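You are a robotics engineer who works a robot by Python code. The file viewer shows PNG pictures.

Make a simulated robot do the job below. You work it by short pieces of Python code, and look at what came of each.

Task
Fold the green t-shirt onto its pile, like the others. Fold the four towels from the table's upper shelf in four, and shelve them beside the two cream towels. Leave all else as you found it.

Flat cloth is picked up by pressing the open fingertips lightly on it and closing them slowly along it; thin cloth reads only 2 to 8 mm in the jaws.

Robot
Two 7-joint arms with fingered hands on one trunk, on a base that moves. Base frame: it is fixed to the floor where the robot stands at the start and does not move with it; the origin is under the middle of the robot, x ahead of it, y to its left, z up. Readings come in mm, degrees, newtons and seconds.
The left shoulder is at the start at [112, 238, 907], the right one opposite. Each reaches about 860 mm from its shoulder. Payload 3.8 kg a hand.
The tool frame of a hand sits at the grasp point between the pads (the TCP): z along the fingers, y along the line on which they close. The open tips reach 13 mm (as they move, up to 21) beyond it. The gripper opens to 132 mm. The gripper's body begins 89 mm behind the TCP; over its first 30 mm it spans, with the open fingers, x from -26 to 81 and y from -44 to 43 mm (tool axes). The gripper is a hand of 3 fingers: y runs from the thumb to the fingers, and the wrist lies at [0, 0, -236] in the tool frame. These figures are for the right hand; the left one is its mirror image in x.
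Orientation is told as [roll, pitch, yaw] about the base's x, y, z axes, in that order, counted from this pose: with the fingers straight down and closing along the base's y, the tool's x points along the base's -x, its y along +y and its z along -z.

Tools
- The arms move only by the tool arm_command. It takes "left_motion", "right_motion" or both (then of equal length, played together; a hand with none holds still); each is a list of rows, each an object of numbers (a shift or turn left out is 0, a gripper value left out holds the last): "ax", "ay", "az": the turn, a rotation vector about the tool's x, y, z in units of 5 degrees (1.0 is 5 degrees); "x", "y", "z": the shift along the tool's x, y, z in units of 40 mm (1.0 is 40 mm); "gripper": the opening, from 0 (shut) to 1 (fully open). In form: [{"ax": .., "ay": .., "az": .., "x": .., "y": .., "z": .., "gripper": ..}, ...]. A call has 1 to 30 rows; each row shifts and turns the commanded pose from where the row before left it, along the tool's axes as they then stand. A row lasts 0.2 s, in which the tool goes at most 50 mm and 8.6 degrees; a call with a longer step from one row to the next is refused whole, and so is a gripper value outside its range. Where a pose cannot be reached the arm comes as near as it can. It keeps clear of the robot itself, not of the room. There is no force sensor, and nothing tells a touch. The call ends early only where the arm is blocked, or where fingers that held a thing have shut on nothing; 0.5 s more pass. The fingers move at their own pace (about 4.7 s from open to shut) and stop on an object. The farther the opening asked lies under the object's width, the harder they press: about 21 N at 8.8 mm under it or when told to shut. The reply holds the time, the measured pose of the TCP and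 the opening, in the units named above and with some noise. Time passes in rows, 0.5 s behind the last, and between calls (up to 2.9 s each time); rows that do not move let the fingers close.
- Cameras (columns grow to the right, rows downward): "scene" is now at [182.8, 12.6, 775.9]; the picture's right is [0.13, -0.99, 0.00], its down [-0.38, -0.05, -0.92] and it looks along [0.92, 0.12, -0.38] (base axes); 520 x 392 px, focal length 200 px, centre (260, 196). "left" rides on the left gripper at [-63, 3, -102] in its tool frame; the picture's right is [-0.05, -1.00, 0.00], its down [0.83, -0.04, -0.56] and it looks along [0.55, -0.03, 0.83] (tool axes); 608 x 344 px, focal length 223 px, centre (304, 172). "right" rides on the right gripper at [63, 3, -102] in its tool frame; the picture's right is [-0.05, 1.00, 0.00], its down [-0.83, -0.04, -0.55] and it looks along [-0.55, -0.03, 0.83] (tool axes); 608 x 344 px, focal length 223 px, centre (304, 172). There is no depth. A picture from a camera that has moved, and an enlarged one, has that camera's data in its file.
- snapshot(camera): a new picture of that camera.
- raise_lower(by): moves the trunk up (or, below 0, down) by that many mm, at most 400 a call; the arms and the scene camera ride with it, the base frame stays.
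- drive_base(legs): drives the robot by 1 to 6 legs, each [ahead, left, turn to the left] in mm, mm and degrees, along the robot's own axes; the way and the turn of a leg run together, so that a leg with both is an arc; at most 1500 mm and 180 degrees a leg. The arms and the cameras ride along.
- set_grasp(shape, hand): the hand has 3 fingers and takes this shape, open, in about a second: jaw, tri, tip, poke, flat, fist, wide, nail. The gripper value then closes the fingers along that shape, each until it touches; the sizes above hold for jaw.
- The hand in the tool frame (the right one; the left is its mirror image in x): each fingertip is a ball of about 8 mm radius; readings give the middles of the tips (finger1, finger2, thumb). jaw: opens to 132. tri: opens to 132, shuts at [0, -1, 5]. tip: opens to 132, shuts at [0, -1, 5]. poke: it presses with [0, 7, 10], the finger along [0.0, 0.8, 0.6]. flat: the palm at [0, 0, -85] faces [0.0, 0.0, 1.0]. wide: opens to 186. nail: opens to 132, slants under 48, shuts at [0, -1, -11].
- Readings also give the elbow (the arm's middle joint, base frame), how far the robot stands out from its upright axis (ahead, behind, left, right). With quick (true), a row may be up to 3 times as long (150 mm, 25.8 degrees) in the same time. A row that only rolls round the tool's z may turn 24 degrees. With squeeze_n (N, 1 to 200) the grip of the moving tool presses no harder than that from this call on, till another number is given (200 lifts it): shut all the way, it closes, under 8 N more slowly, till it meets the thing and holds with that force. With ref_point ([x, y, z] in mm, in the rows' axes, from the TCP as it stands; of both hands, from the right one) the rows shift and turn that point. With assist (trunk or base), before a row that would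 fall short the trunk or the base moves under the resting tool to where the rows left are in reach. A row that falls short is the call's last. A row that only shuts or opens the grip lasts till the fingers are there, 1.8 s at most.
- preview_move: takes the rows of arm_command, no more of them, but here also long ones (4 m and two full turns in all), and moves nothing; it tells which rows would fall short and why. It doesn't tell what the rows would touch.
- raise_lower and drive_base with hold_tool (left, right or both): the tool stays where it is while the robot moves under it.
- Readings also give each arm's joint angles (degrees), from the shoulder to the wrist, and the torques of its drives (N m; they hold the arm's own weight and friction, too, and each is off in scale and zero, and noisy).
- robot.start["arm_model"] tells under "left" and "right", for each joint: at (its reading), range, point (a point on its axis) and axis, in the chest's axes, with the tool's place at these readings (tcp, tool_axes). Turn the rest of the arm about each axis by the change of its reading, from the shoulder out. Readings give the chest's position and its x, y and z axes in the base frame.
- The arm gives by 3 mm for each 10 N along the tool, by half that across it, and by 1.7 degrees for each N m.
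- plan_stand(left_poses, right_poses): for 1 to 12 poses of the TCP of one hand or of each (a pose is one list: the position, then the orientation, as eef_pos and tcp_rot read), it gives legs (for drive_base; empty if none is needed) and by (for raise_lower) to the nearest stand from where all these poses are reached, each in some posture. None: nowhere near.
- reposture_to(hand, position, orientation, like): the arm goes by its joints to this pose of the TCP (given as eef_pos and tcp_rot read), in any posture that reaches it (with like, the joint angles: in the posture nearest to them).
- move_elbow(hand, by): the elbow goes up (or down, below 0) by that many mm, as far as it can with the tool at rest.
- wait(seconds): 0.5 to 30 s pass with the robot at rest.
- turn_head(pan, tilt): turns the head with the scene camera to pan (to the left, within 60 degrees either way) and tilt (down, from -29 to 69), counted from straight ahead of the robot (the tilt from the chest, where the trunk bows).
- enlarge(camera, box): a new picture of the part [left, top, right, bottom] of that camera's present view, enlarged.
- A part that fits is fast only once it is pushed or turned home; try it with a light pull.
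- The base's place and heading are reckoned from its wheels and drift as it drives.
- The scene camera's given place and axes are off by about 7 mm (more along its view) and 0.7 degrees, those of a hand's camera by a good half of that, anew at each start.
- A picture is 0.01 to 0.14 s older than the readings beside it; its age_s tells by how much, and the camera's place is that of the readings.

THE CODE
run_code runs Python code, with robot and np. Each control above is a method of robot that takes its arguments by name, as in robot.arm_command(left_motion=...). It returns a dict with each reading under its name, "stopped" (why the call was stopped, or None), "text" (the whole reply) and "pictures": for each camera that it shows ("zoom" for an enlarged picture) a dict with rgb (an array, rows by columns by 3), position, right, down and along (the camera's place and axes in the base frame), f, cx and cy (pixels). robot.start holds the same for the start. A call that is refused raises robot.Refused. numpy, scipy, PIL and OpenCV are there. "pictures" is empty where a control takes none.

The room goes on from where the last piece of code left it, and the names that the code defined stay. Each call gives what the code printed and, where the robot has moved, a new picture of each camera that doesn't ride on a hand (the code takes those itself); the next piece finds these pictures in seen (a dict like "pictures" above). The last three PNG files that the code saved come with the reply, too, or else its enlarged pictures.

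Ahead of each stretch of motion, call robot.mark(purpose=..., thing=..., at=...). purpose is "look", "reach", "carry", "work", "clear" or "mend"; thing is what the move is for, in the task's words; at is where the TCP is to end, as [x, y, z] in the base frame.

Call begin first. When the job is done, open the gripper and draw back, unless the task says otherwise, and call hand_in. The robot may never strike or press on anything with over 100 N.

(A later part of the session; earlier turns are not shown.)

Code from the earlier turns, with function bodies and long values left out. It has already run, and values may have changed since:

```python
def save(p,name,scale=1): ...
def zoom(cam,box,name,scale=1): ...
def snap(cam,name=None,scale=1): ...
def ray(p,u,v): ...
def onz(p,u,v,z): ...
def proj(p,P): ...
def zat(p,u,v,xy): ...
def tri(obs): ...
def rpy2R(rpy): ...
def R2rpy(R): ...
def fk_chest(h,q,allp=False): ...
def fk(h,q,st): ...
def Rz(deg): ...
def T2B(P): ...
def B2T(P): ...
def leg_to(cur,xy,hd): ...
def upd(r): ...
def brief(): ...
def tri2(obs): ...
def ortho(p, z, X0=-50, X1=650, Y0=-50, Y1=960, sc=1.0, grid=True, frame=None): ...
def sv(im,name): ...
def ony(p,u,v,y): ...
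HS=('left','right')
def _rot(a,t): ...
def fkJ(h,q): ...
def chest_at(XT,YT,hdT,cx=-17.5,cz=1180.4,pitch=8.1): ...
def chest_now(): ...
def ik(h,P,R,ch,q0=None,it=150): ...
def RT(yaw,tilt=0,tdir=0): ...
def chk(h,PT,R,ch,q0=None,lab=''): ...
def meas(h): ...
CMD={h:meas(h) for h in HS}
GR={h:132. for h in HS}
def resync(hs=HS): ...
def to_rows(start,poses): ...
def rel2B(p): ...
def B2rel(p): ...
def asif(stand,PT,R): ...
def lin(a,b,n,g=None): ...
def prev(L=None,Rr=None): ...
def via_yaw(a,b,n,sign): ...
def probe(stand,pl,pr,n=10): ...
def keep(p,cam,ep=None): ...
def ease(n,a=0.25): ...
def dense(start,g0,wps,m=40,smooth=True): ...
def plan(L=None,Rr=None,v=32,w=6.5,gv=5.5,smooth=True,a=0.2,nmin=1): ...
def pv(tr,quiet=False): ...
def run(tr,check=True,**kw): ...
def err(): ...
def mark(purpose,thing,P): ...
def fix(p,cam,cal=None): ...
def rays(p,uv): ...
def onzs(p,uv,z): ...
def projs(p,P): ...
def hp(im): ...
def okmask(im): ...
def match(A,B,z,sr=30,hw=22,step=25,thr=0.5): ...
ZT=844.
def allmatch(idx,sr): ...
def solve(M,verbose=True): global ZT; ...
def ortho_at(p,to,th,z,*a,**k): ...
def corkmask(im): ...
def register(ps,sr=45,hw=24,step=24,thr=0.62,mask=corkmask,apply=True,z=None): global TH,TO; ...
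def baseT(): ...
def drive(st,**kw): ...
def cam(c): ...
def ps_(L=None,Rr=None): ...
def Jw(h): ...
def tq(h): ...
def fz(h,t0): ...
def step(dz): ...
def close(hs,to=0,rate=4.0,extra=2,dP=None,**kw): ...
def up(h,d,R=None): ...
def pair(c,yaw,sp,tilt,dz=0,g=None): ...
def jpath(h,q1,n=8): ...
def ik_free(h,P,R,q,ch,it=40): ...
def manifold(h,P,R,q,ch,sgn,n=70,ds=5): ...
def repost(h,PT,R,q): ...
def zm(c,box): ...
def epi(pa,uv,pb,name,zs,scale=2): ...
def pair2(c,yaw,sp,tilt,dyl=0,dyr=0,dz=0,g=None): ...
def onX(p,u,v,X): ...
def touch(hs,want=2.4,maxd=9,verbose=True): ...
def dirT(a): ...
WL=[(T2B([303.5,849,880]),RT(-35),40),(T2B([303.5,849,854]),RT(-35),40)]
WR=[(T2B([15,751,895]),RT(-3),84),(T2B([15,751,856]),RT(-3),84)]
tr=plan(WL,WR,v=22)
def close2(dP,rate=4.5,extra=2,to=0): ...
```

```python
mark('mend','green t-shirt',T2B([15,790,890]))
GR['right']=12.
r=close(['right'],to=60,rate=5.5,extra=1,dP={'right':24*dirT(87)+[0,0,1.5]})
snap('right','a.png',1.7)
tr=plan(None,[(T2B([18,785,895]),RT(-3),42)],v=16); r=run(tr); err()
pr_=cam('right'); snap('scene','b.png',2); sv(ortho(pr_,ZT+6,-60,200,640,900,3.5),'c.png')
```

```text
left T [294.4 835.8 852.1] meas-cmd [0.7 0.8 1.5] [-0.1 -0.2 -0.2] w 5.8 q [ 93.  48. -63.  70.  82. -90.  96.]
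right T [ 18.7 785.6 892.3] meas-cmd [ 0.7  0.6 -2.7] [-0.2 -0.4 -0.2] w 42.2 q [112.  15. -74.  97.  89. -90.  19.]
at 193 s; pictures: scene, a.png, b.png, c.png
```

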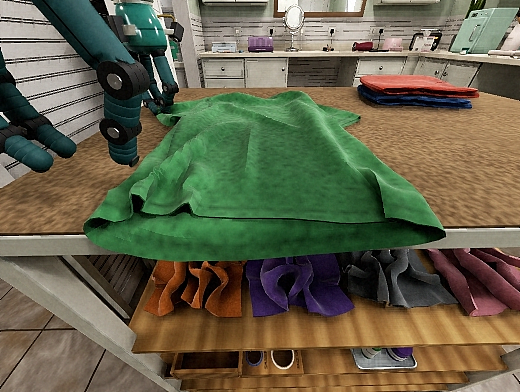

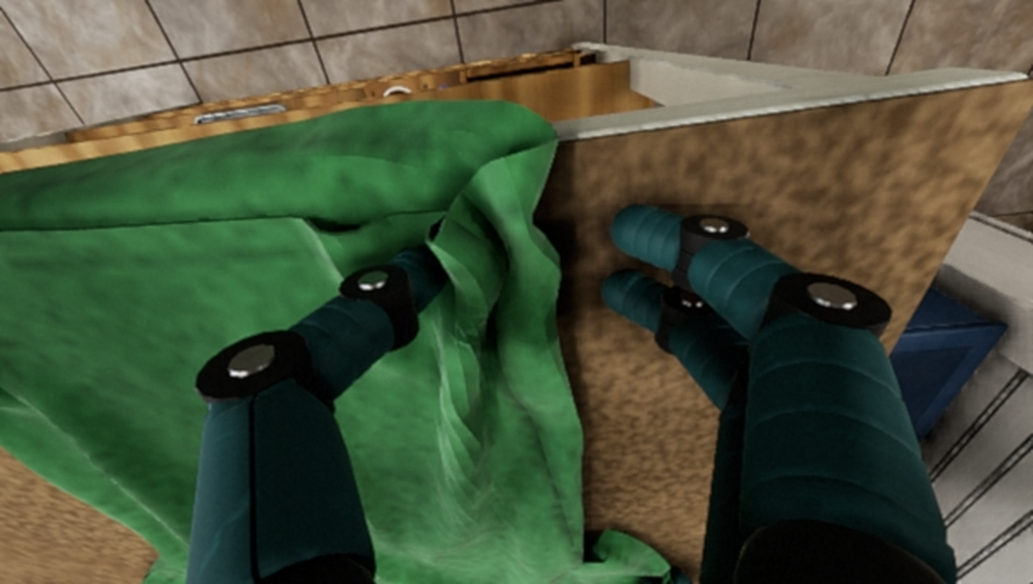

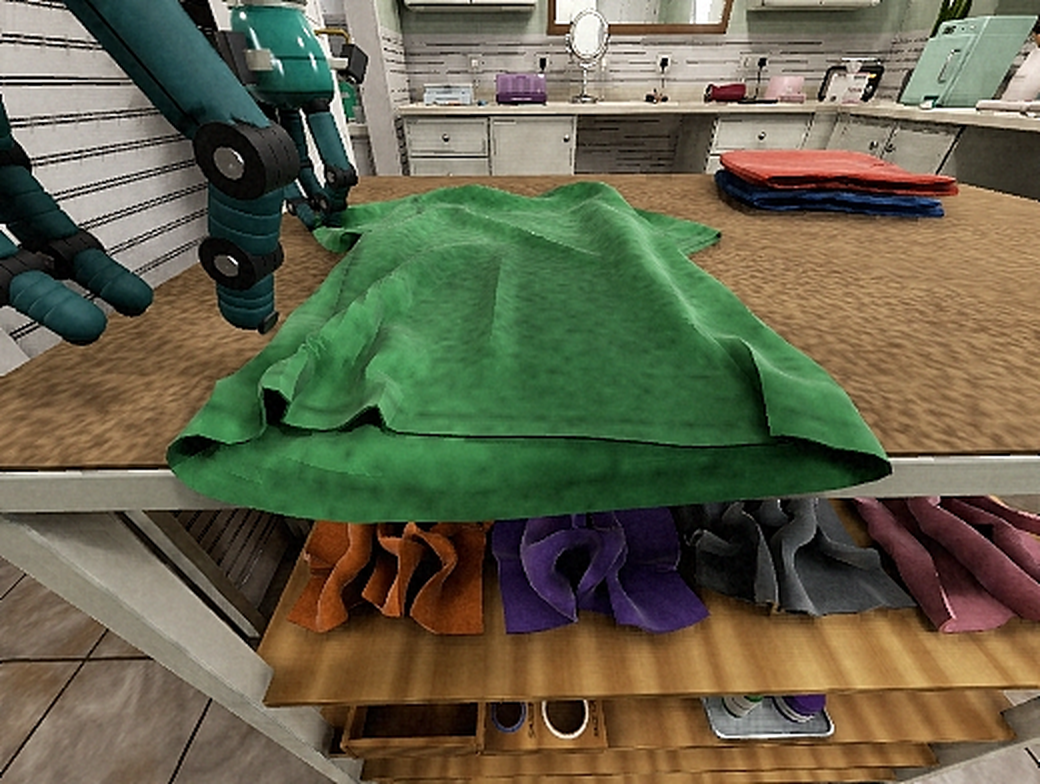

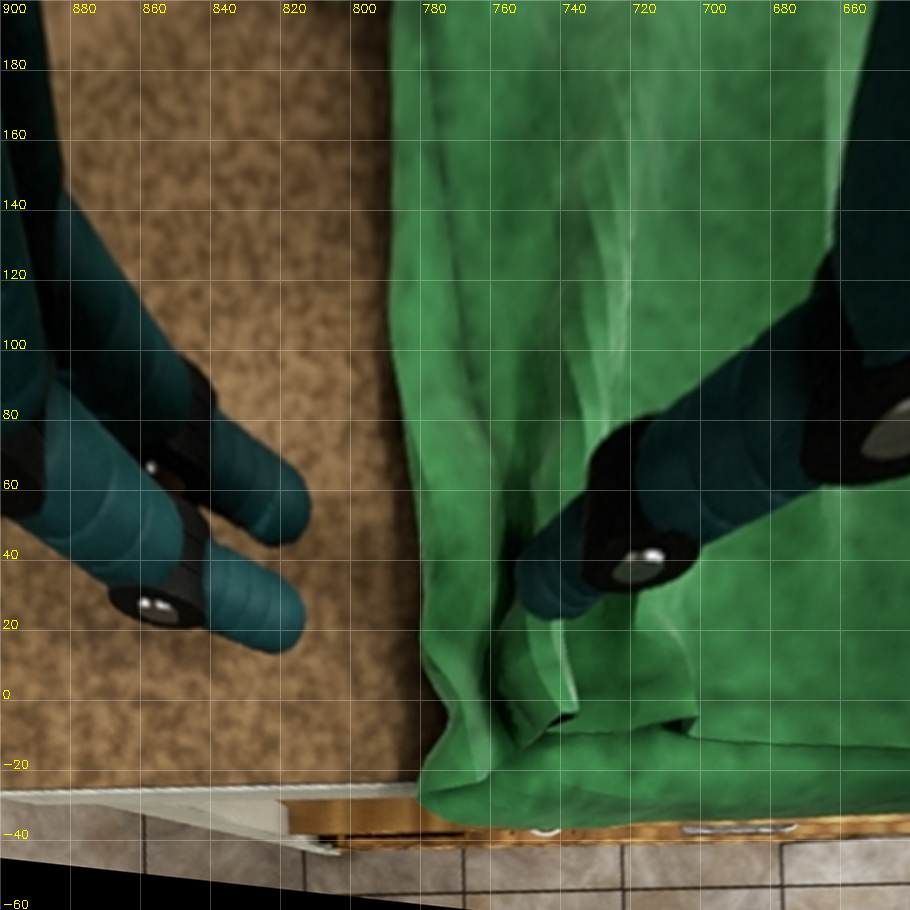

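```python
mark('reach','green t-shirt',T2B([22,770,852]))
tr=plan(None,[(T2B([22,776,868]),RT(0),34),(T2B([22,776,851]),RT(0),34)],v=16); r=run(tr); touch(['right'],want=2.0)
save(zm('right',[180,50,440,210]),'a.png',1.7)
r=close2({'right':-11*dirT(90)+[0,0,-0.5]},rate=4); err()
save(zm('right',[180,50,440,210]),'b.png',1.7); snap('scene','c.png',2)
```

```text
touch {'right': (np.float64(851.0), 852.7)}
left T [294.1 835.9 852.1] meas-cmd [0.4 0.8 1.5] [-0.1 -0.2 -0.2] w 5.8 q [ 93.  48. -63.  70.  82. -90.  96.]
right T [ 23.5 767.5 850.8] meas-cmd [1.5 2.5 0.3] [-0.  -0.6 -0.3] w 9.9 q [108.  17. -78. 100.  85. -87.  16.]
at 196 s; pictures: scene, a.png, b.png, c.png
```

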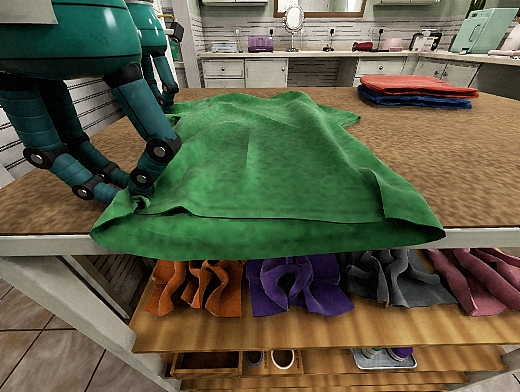

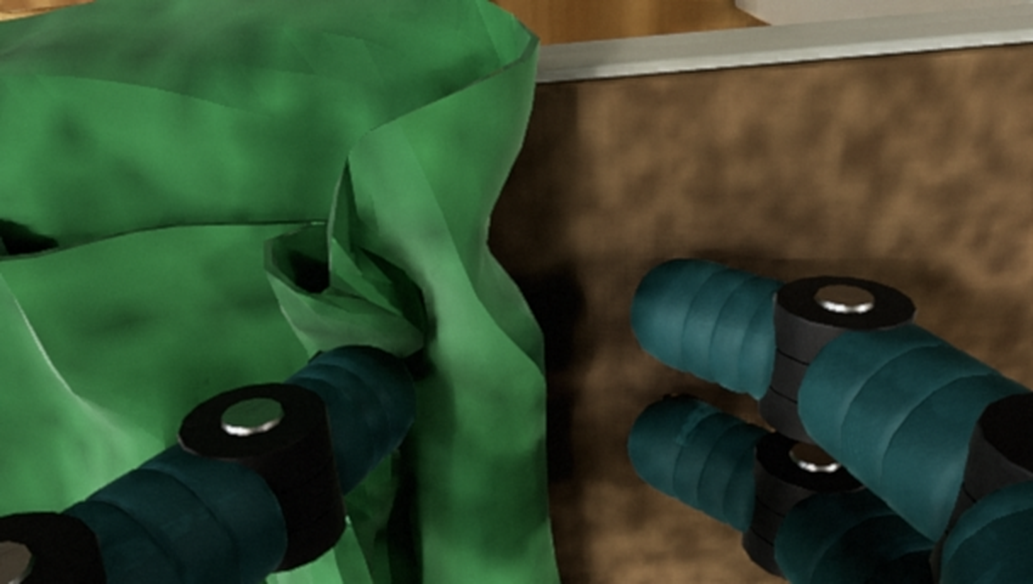

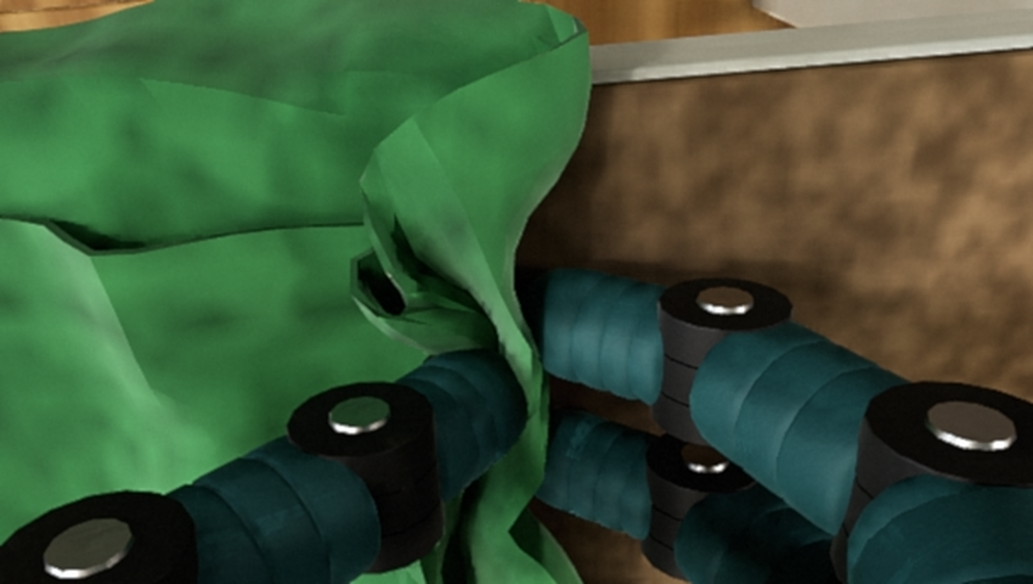

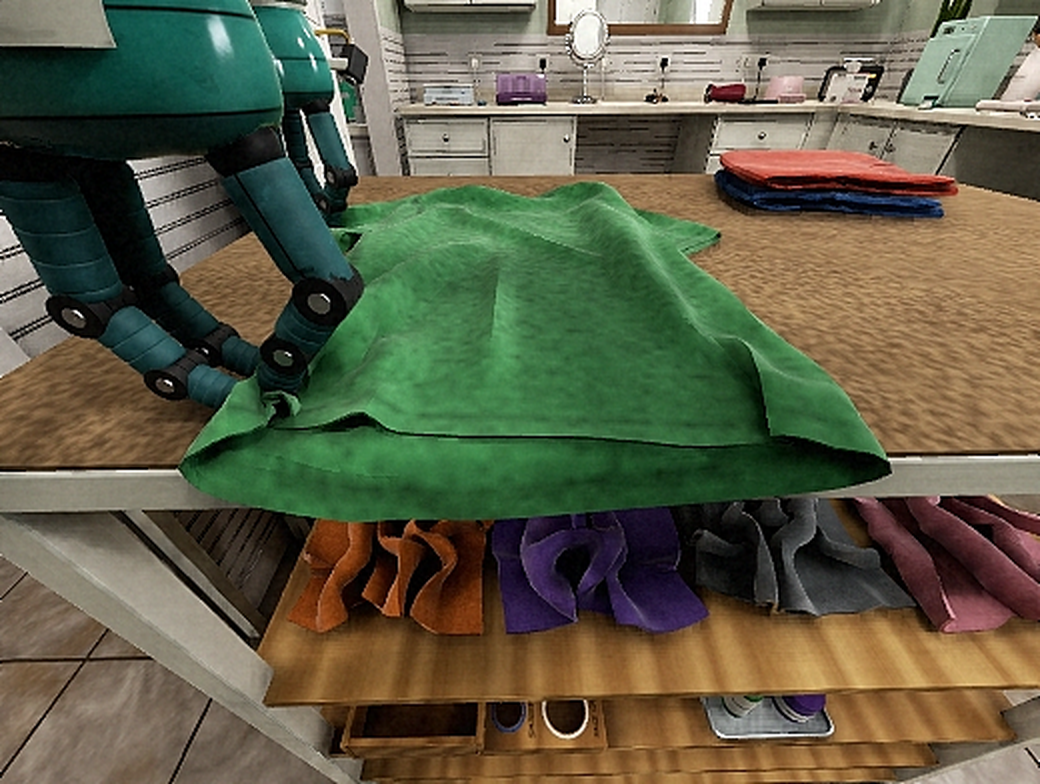

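```python
err()
WL=[(T2B([304,835,905]),RT(-30),None),(T2B([312,745,975]),RT(-10,6,0),None),(T2B([310,645,945]),RT(5,14,0),None),(T2B([305,592,880]),RT(10,18,0),None)]
WR=[(T2B([23,764,868]),RT(0,5,90),None),(T2B([22,742,892]),RT(0,18,90),None),(T2B([21,712,888]),RT(0,30,90),None),(T2B([20,692,868]),RT(0,38,90),None)]
tr=plan(WL,WR,v=18,w=5)
if pv(tr):
    mark('work','green t-shirt',WL[-1][0])
    r=run(tr); err()
    snap('left','a.png',1.7); snap('right','b.png',1.7); snap('scene','c.png',2)
```

```text
left T [294.1 835.9 852.1] meas-cmd [0.4 0.8 1.5] [-0.1 -0.2 -0.2] w 5.8 q [ 93.  48. -63.  70.  82. -90.  96.]
right T [ 23.5 767.5 850.8] meas-cmd [1.5 2.5 0.3] [-0.  -0.6 -0.3] w 9.9 q [108.  17. -78. 100.  85. -87.  16.]
preview 23 rows ok
left T [305.5 592.6 879.8] meas-cmd [ 0.5  0.6 -0.2] [ 0.3 -0.2 -0.2] w 5.1 q [105.  21. -69.  64.  67. -84. 165.]
right T [ 21.7 693.  864.6] meas-cmd [ 1.7  1.  -3.4] [-0.3 -0.3 -0.2] w 8.2 q [ 82.  52. -67. 132.  70. -56.   8.]
at 202 s; pictures: scene, a.png, b.png, c.png
```

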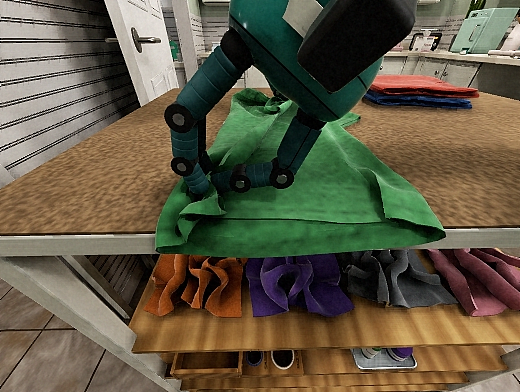

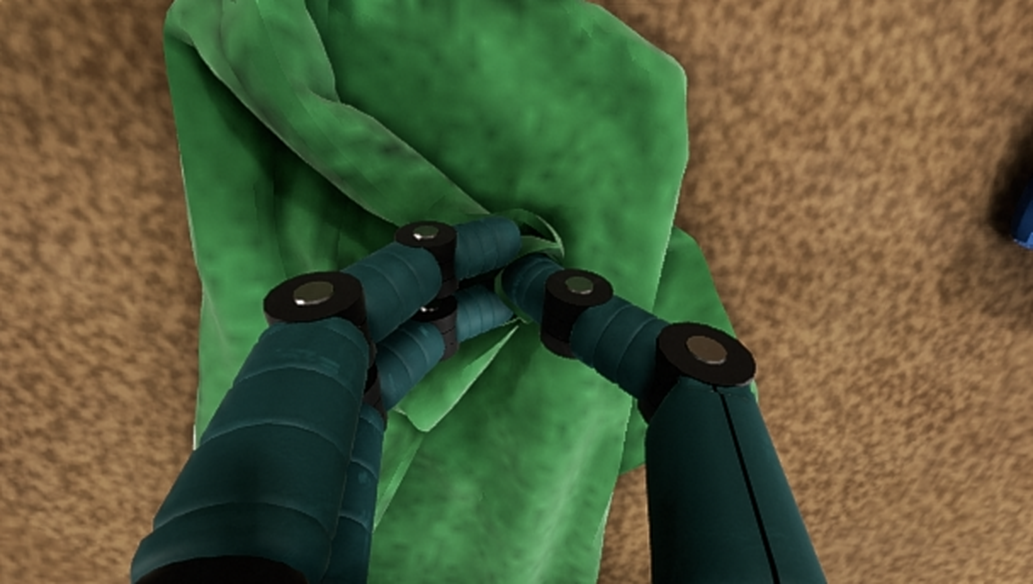

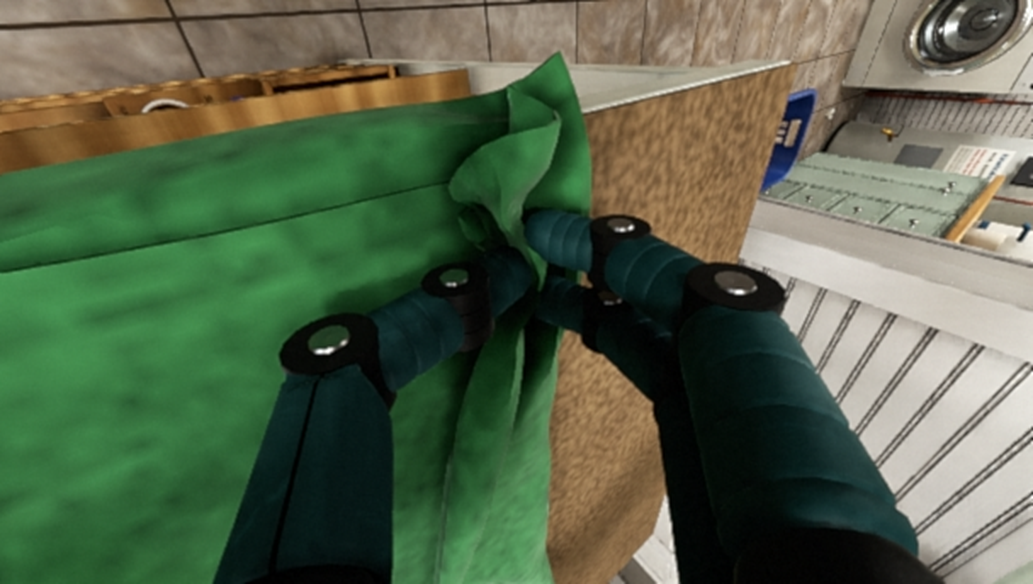

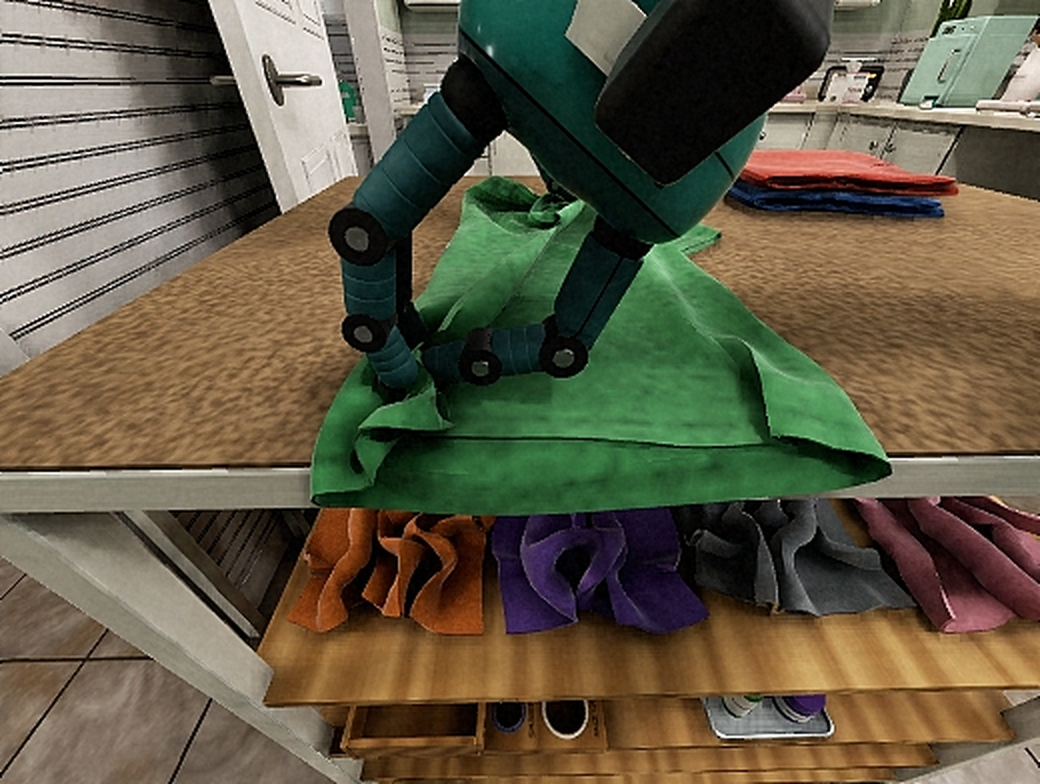

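```python
pl,pr_,ps=cam('left'),cam('right'),cam('scene')
sv(ortho(pl,ZT+8,0,440,450,800,2),'a.png'); sv(ortho(ps,ZT+6,-60,440,450,800,2),'b.png')
```

```text
at 205 s; pictures: a.png, b.png
```

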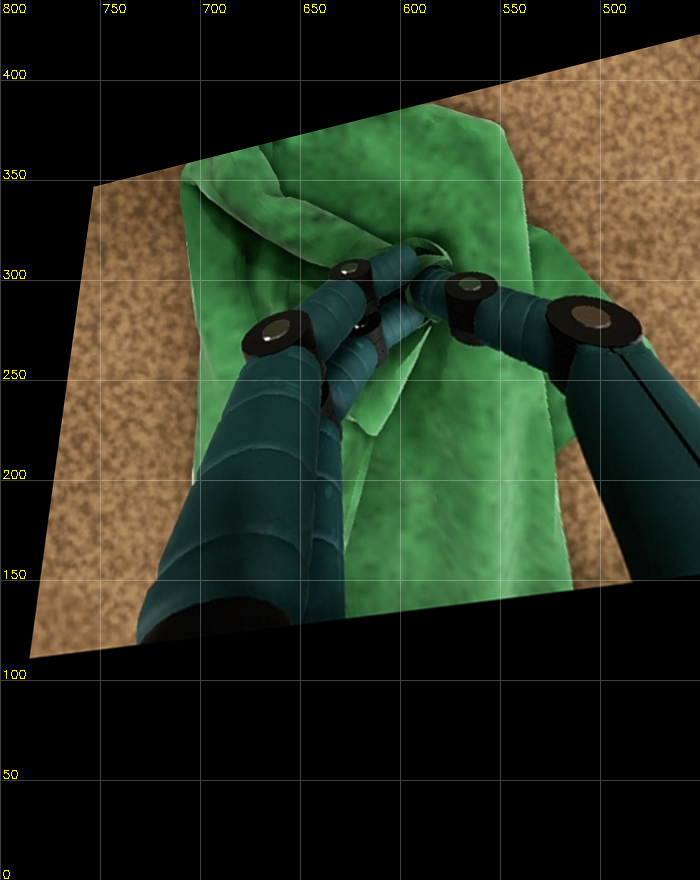

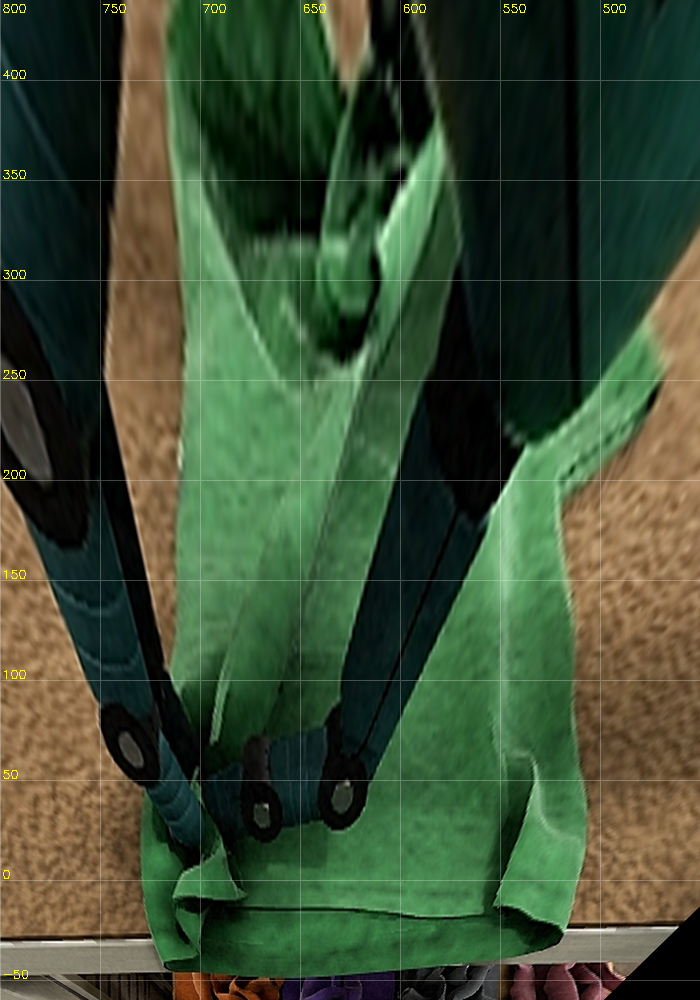

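```python
mark('clear','green t-shirt',T2B([60,600,960]))
GR['left']=6.;GR['right']=9.
yR=CMD['right'][1][:,1]
r=close(HS,to=26,rate=5.5,extra=0,dP={'right':9*yR+[0,0,2],'left':np.zeros(3)})
WL=[(T2B([303,585,905]),RT(8,18,0),30),(T2B([260,640,960]),RT(-20,10,0),36),(T2B([150,720,990]),RT(-90),40)]
WR=[(T2B([20,660,880]),RT(0,38,90),26),(T2B([40,600,930]),RT(0,20,90),34),(T2B([130,520,990]),RT(0),40)]
tr=plan(WL,WR,v=25,w=8)
if pv(tr):
    r=run(tr); err()
    pl,pr_,ps=cam('left'),cam('right'),cam('scene')
    save(ps,'a.png',2); save(pr_,'b.png',1.7); sv(ortho(pr_,ZT+6,40,460,380,800,2),'c.png')
```

```text
preview 16 rows ok
left T [150.6 721.  990.3] meas-cmd [0.6 1.  0.3] [0.  0.1 0.1] w 37.7 q [ 108.   50.  -62.  102.   98. -101.   77.]
right T [129.  520.5 987.1] meas-cmd [-1.   0.5 -2.9] [ 0.2 -0.1 -0. ] w 37.1 q [108.  62. -66. 111. 102. -96. -15.]
at 210 s; pictures: scene, a.png, b.png, c.png
```

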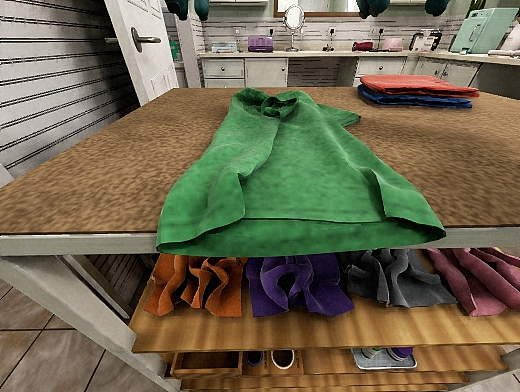

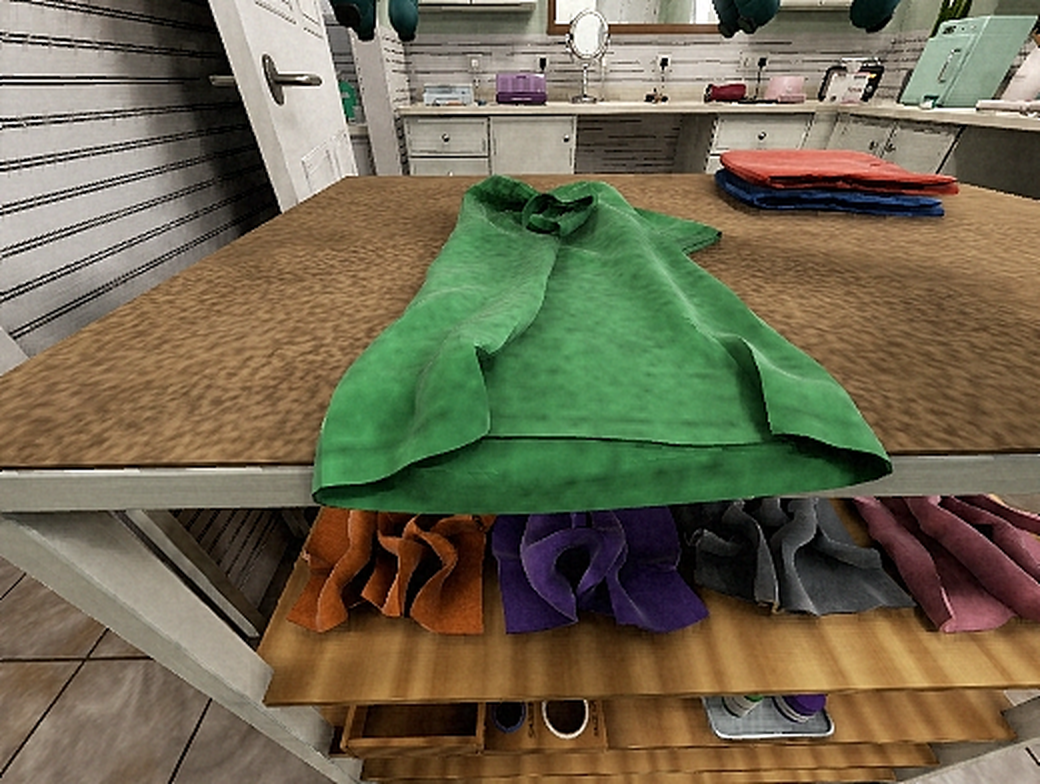

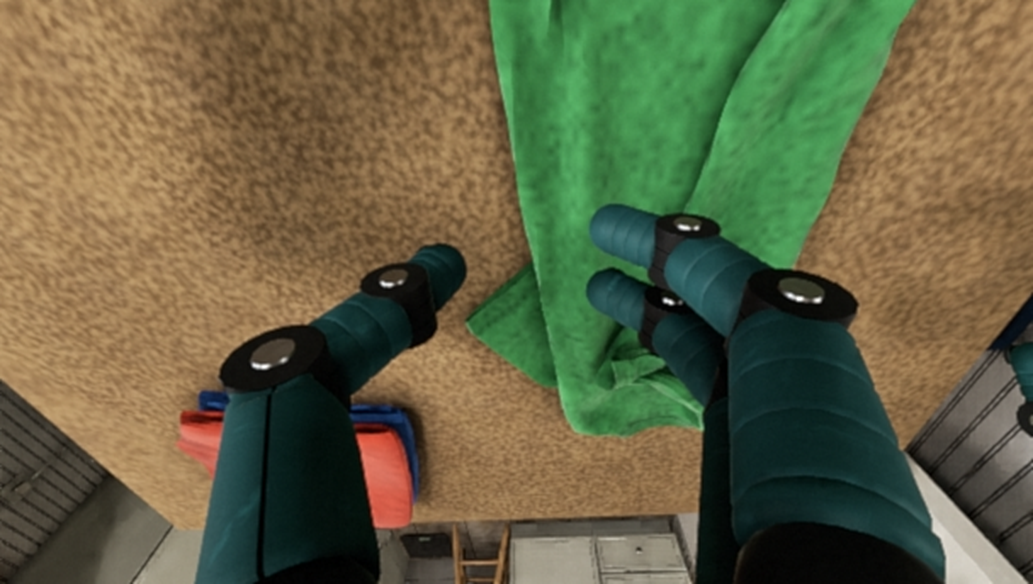

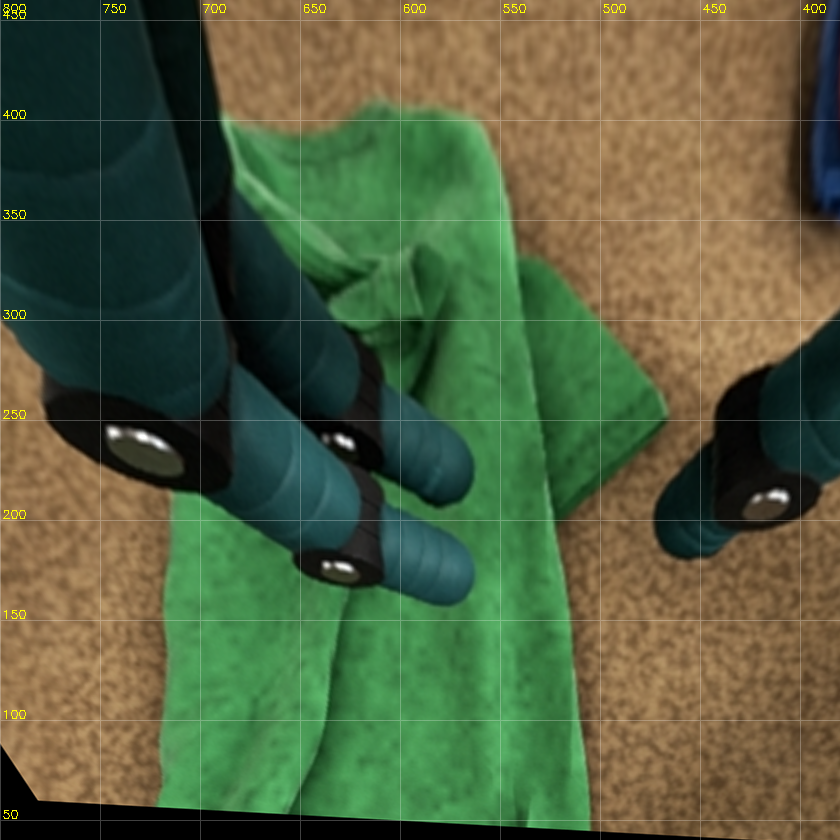

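```python
mark('reach','green t-shirt',T2B([275,486,852]))
WL=[(T2B([50,600,940]),RT(-35),36),(T2B([20,547,895]),RT(-12),34)]
WR=[(T2B([230,490,945]),RT(-90),40),(T2B([277,484,890]),RT(-141),40)]
tr=plan(WL,WR,v=28,w=8.3)
if pv(tr):
    r=run(tr); err()
    pl,pr_=cam('left'),cam('right')
    sv(ortho(pl,ZT+6,-50,100,470,640,5),'a.png'); sv(ortho(pr_,ZT,190,360,420,590,5),'b.png'); save(zm('scene',[330,140,470,260]),'c.png',2)
```

```text
preview 19 rows ok
left T [ 20.4 547.9 893.5] meas-cmd [ 0.4  0.9 -1.5] [ 0.3 -0.  -0. ] w 34.3 q [ 147.   19. -111.  104.  123.  -50.  172.]
right T [276.8 484.1 888.2] meas-cmd [-0.2  0.1 -1.8] [ 0.2 -0.1 -0.5] w 37.4 q [105.  51. -78.  76.  94. -85.  99.]
at 214 s; pictures: scene, a.png, b.png, c.png
```

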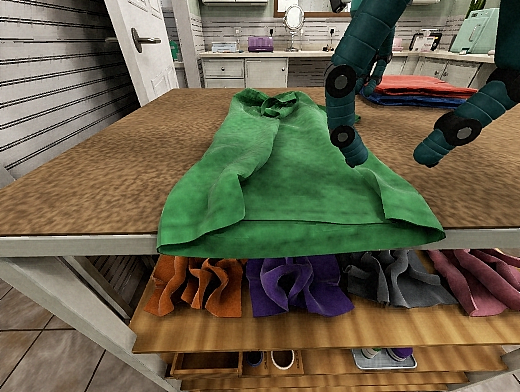

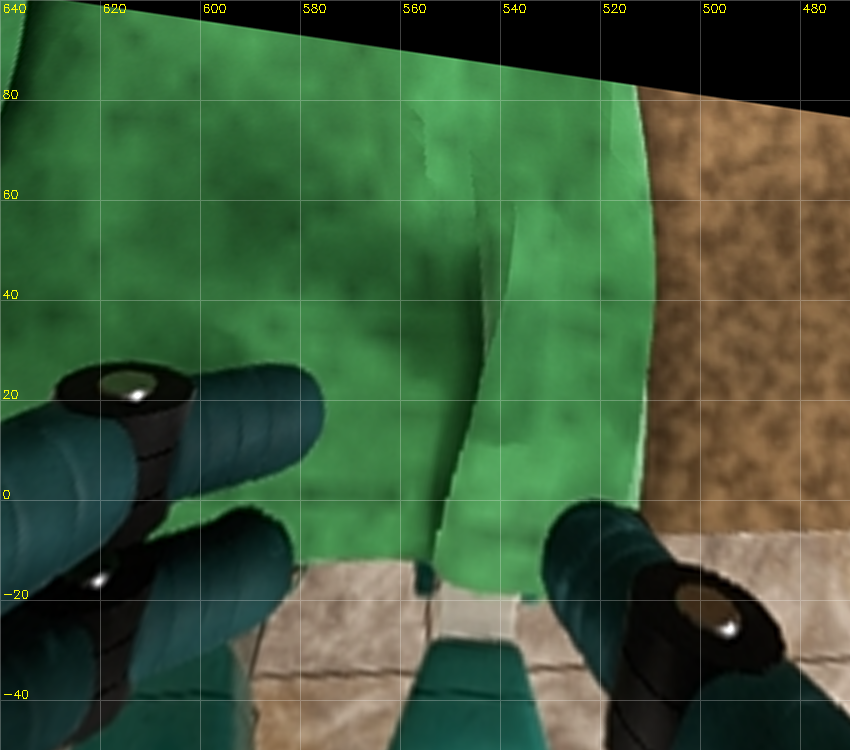

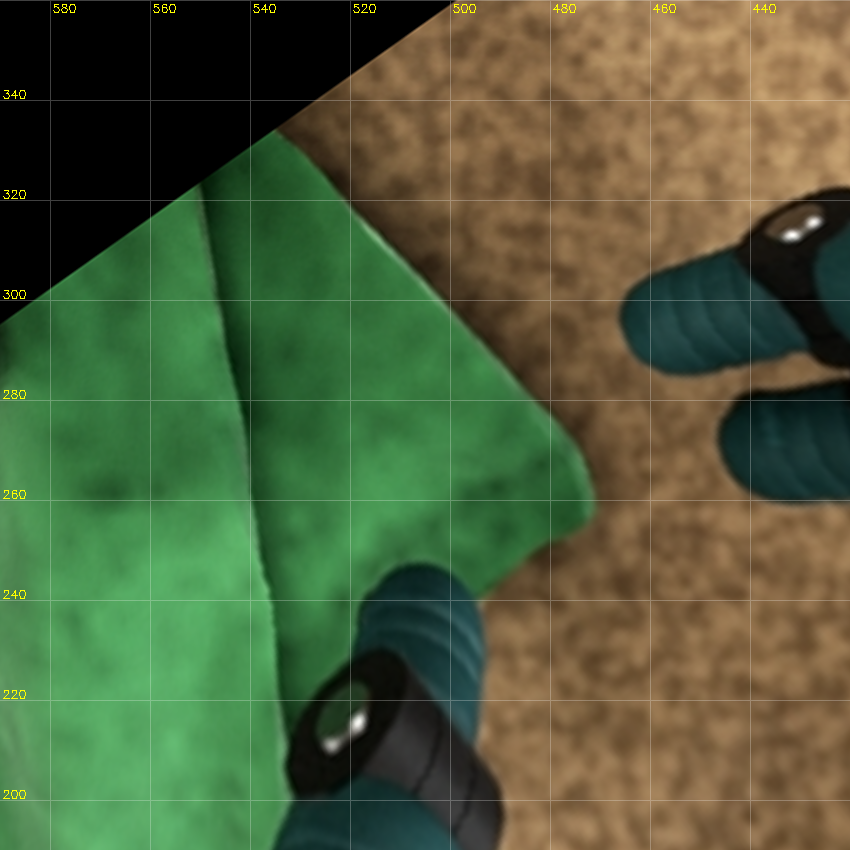

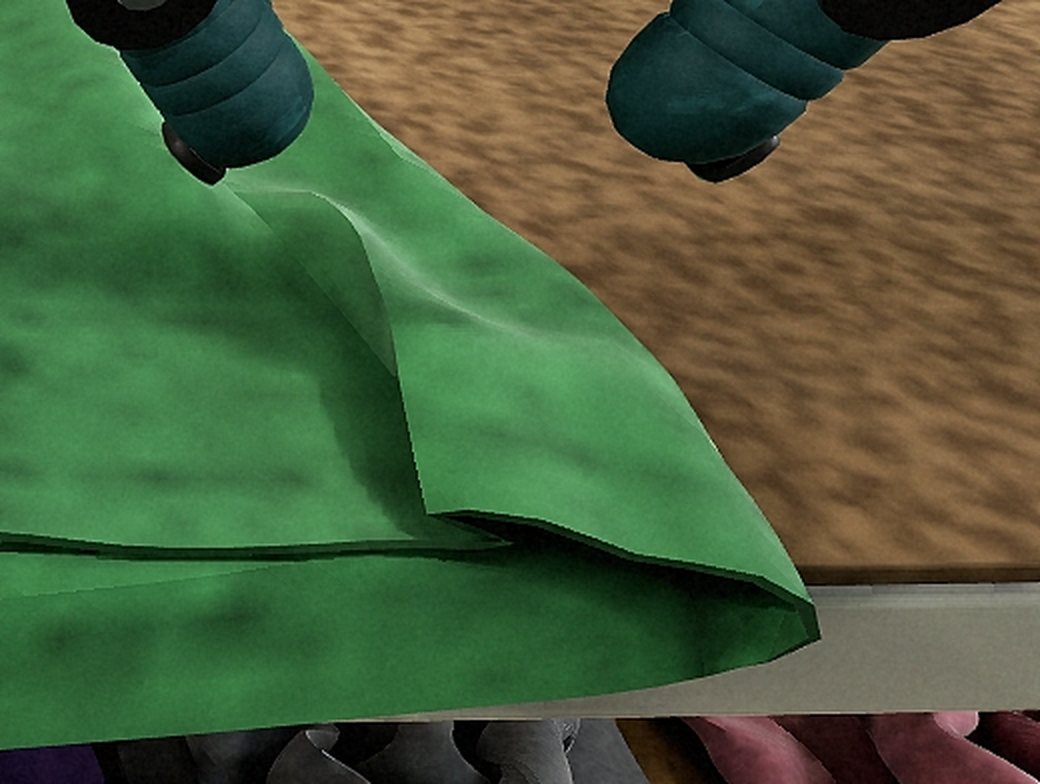

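```python
WL=[(T2B([16,548,875]),RT(-19),34),(T2B([16,548,858]),RT(-19),34)]
WR=[(T2B([285,488,870]),RT(-137),40),(T2B([285,488,852]),RT(-137),40)]
tr=plan(WL,WR,v=16)
if pv(tr):
    r=run(tr); touch(['right']); err()
    save(zm('left',[180,50,440,210]),'a.png',1.7)
    r=close2({'right':-17*dirT(-47)+[0,0,-1],'left':-2*dirT(71)},rate=4); err()
    save(zm('left',[180,50,440,210]),'b.png',1.7); save(zm('right',[180,50,440,210]),'c.png',1.7)
```

```text
preview 3 rows ok
touch {'right': (np.float64(848.7), 851.4)}
left T [ 15.7 549.  857. ] meas-cmd [-0.3  1.  -1. ] [ 0.2 -0.  -0.1] w 34.3 q [ 143.   17. -113.  104.  118.  -47.  169.]
right T [284.9 487.5 851.4] meas-cmd [-0.1 -0.5  2.7] [ 0.5 -0.2 -0.3] w 41.1 q [102.  48. -78.  72.  92. -82.  93.]
left T [ 15.8 547.5 856.6] meas-cmd [ 0.5  1.4 -1.4] [ 0.3 -0.1 -0.1] w 0.0 q [ 143.   16. -113.  104.  118.  -47.  169.]
right T [275.6 498.8 849. ] meas-cmd [ 2.2 -1.7  1.3] [-0.3 -0.8 -0.4] w 6.5 q [102.  48. -79.  75.  91. -82.  97.]
at 220 s; pictures: scene, a.png, b.png, c.png
```

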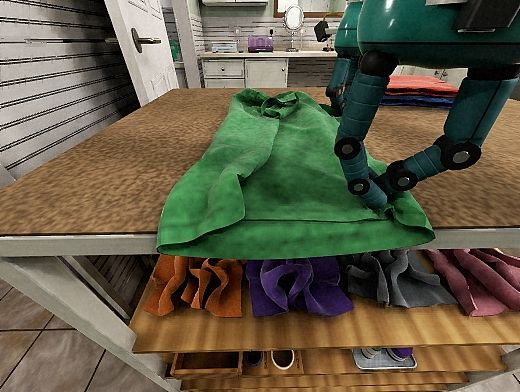

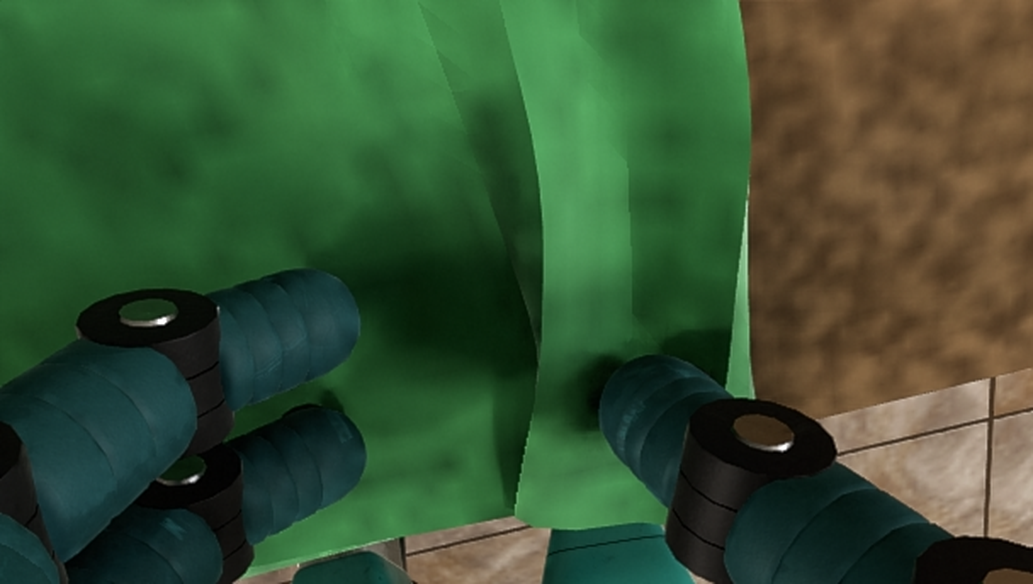

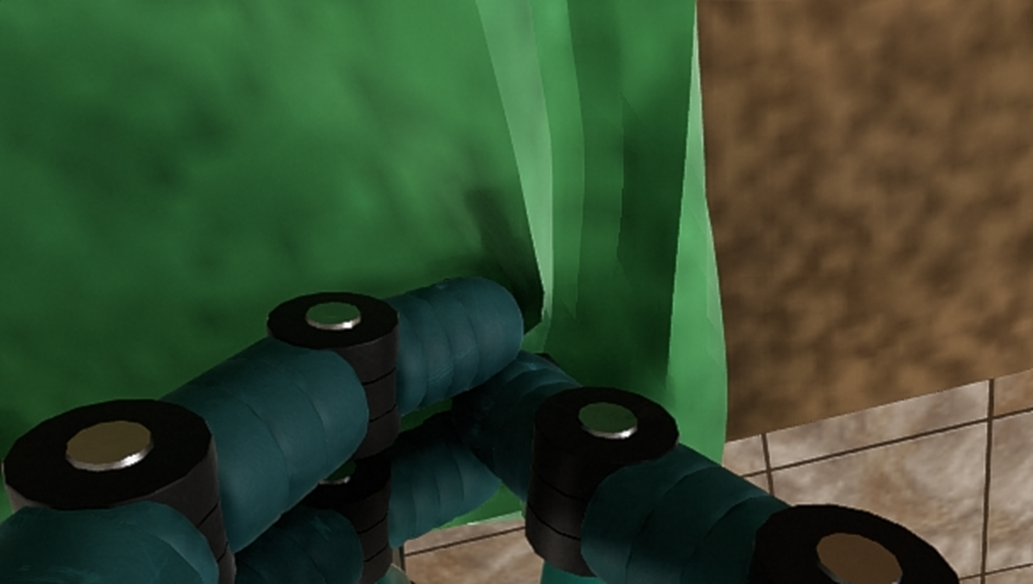

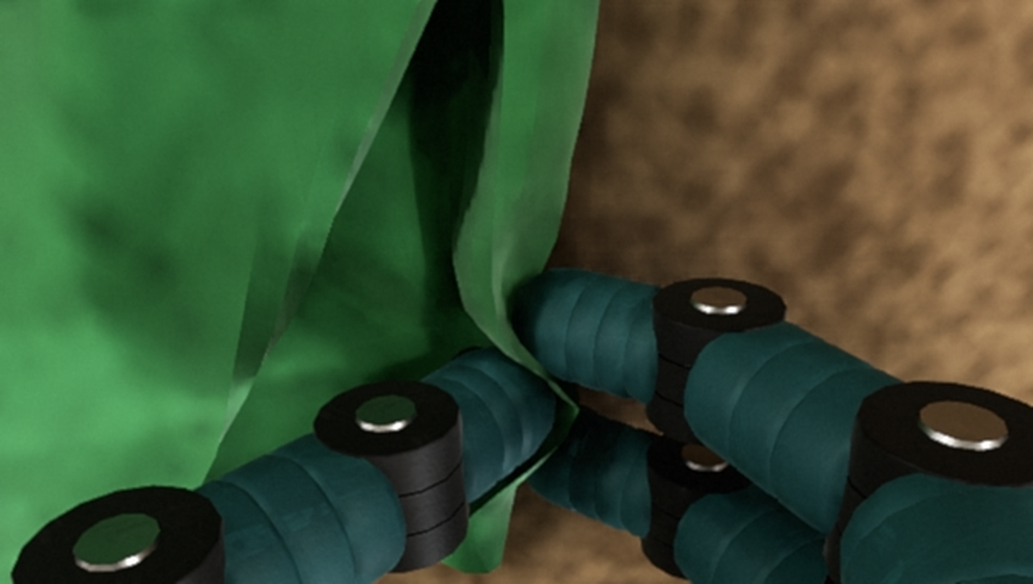

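```python
WL=[(T2B([16,548,885]),RT(-19),14),(T2B([14,550,895]),RT(-19),30),(T2B([14,552,900]),RT(-19),40),(T2B([14,555,900]),RT(-19),40),(T2B([14,560,900]),RT(-19),40)]
WR=[(T2B([290,470,885]),RT(-130),None),(T2B([305,452,925]),RT(-125),None),(T2B([312,520,985]),RT(-140,5,0),None),(T2B([312,600,960]),RT(-155,12,0),None),(T2B([308,652,895]),RT(-165,16,0),None)]
tr=plan(WL,WR,v=18,w=5)
if pv(tr):
    mark('work','green t-shirt',WR[-1][0])
    r=run(tr); err()
    pl,pr_,ps=cam('left'),cam('right'),cam('scene')
    save(pr_,'a.png',1.7); save(pl,'b.png',1.7); save(ps,'c.png',2)
```

```text
preview 23 rows ok
left T [ 14.9 561.4 898.6] meas-cmd [ 0.9  1.4 -1.4] [ 0.3 -0.1 -0.1] w 38.8 q [ 147.   22. -110.  108.  121.  -50.  167.]
right T [309.1 651.2 893.2] meas-cmd [ 1.1 -0.8 -1.8] [-0.1 -0.3 -0.2] w 4.8 q [111.  30. -82.  69.  81. -77. 140.]
at 225 s; pictures: scene, a.png, b.png, c.png
```

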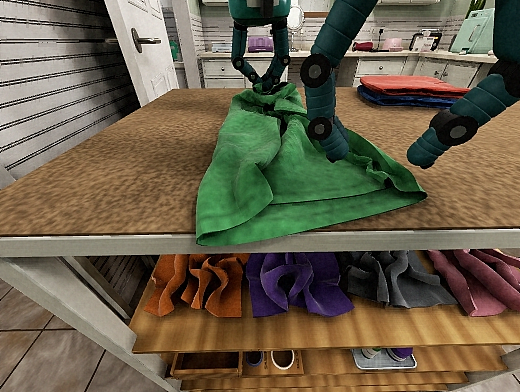

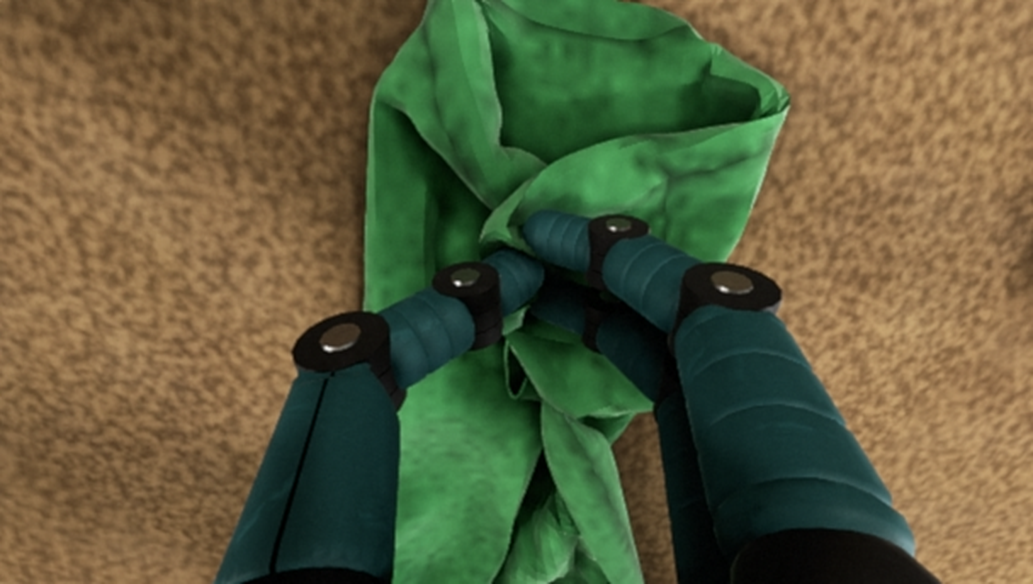

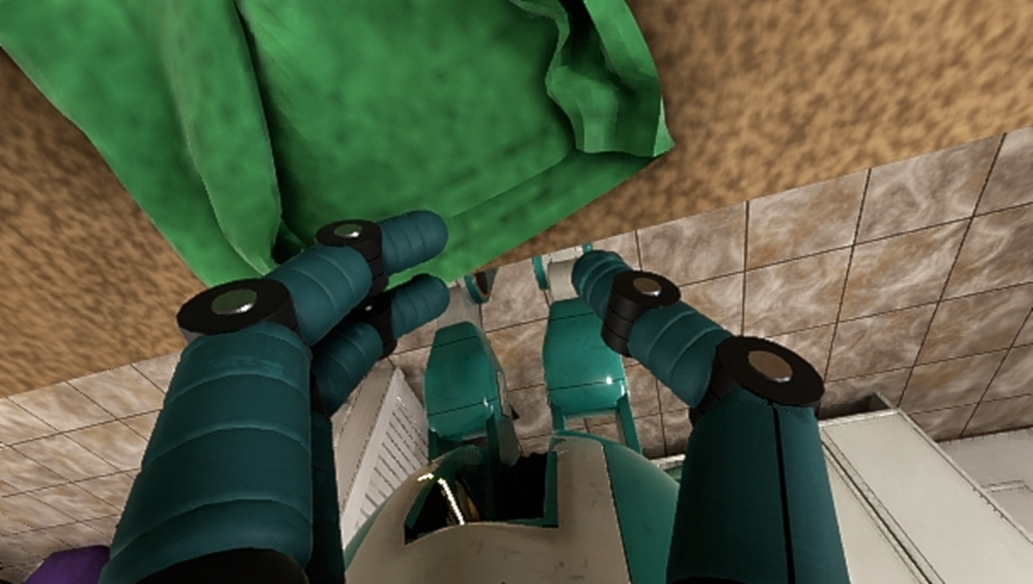

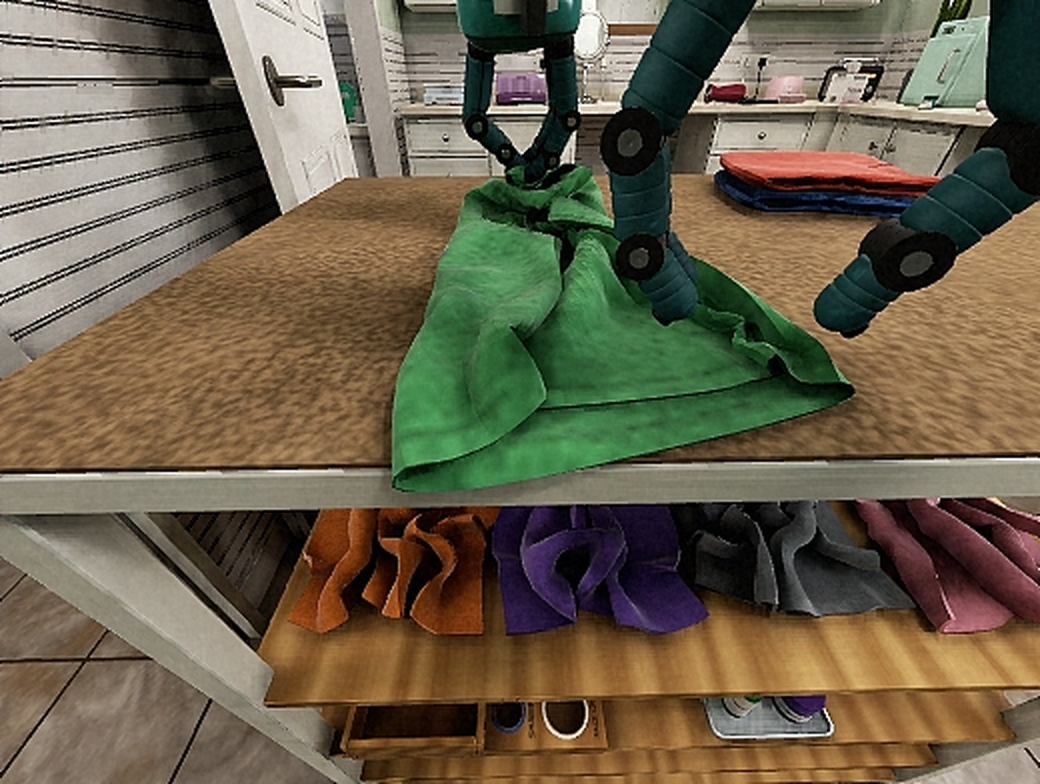

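```python
sv(ortho(pr_,ZT+12,80,440,450,800,2.4),'a.png'); sv(ortho(pl,ZT+6,-50,160,450,760,3),'b.png')
zs=zm('scene',[170,60,440,265]); save(zs,'c.png',2)
```

```text
at 225 s; pictures: a.png, b.png, c.png
```

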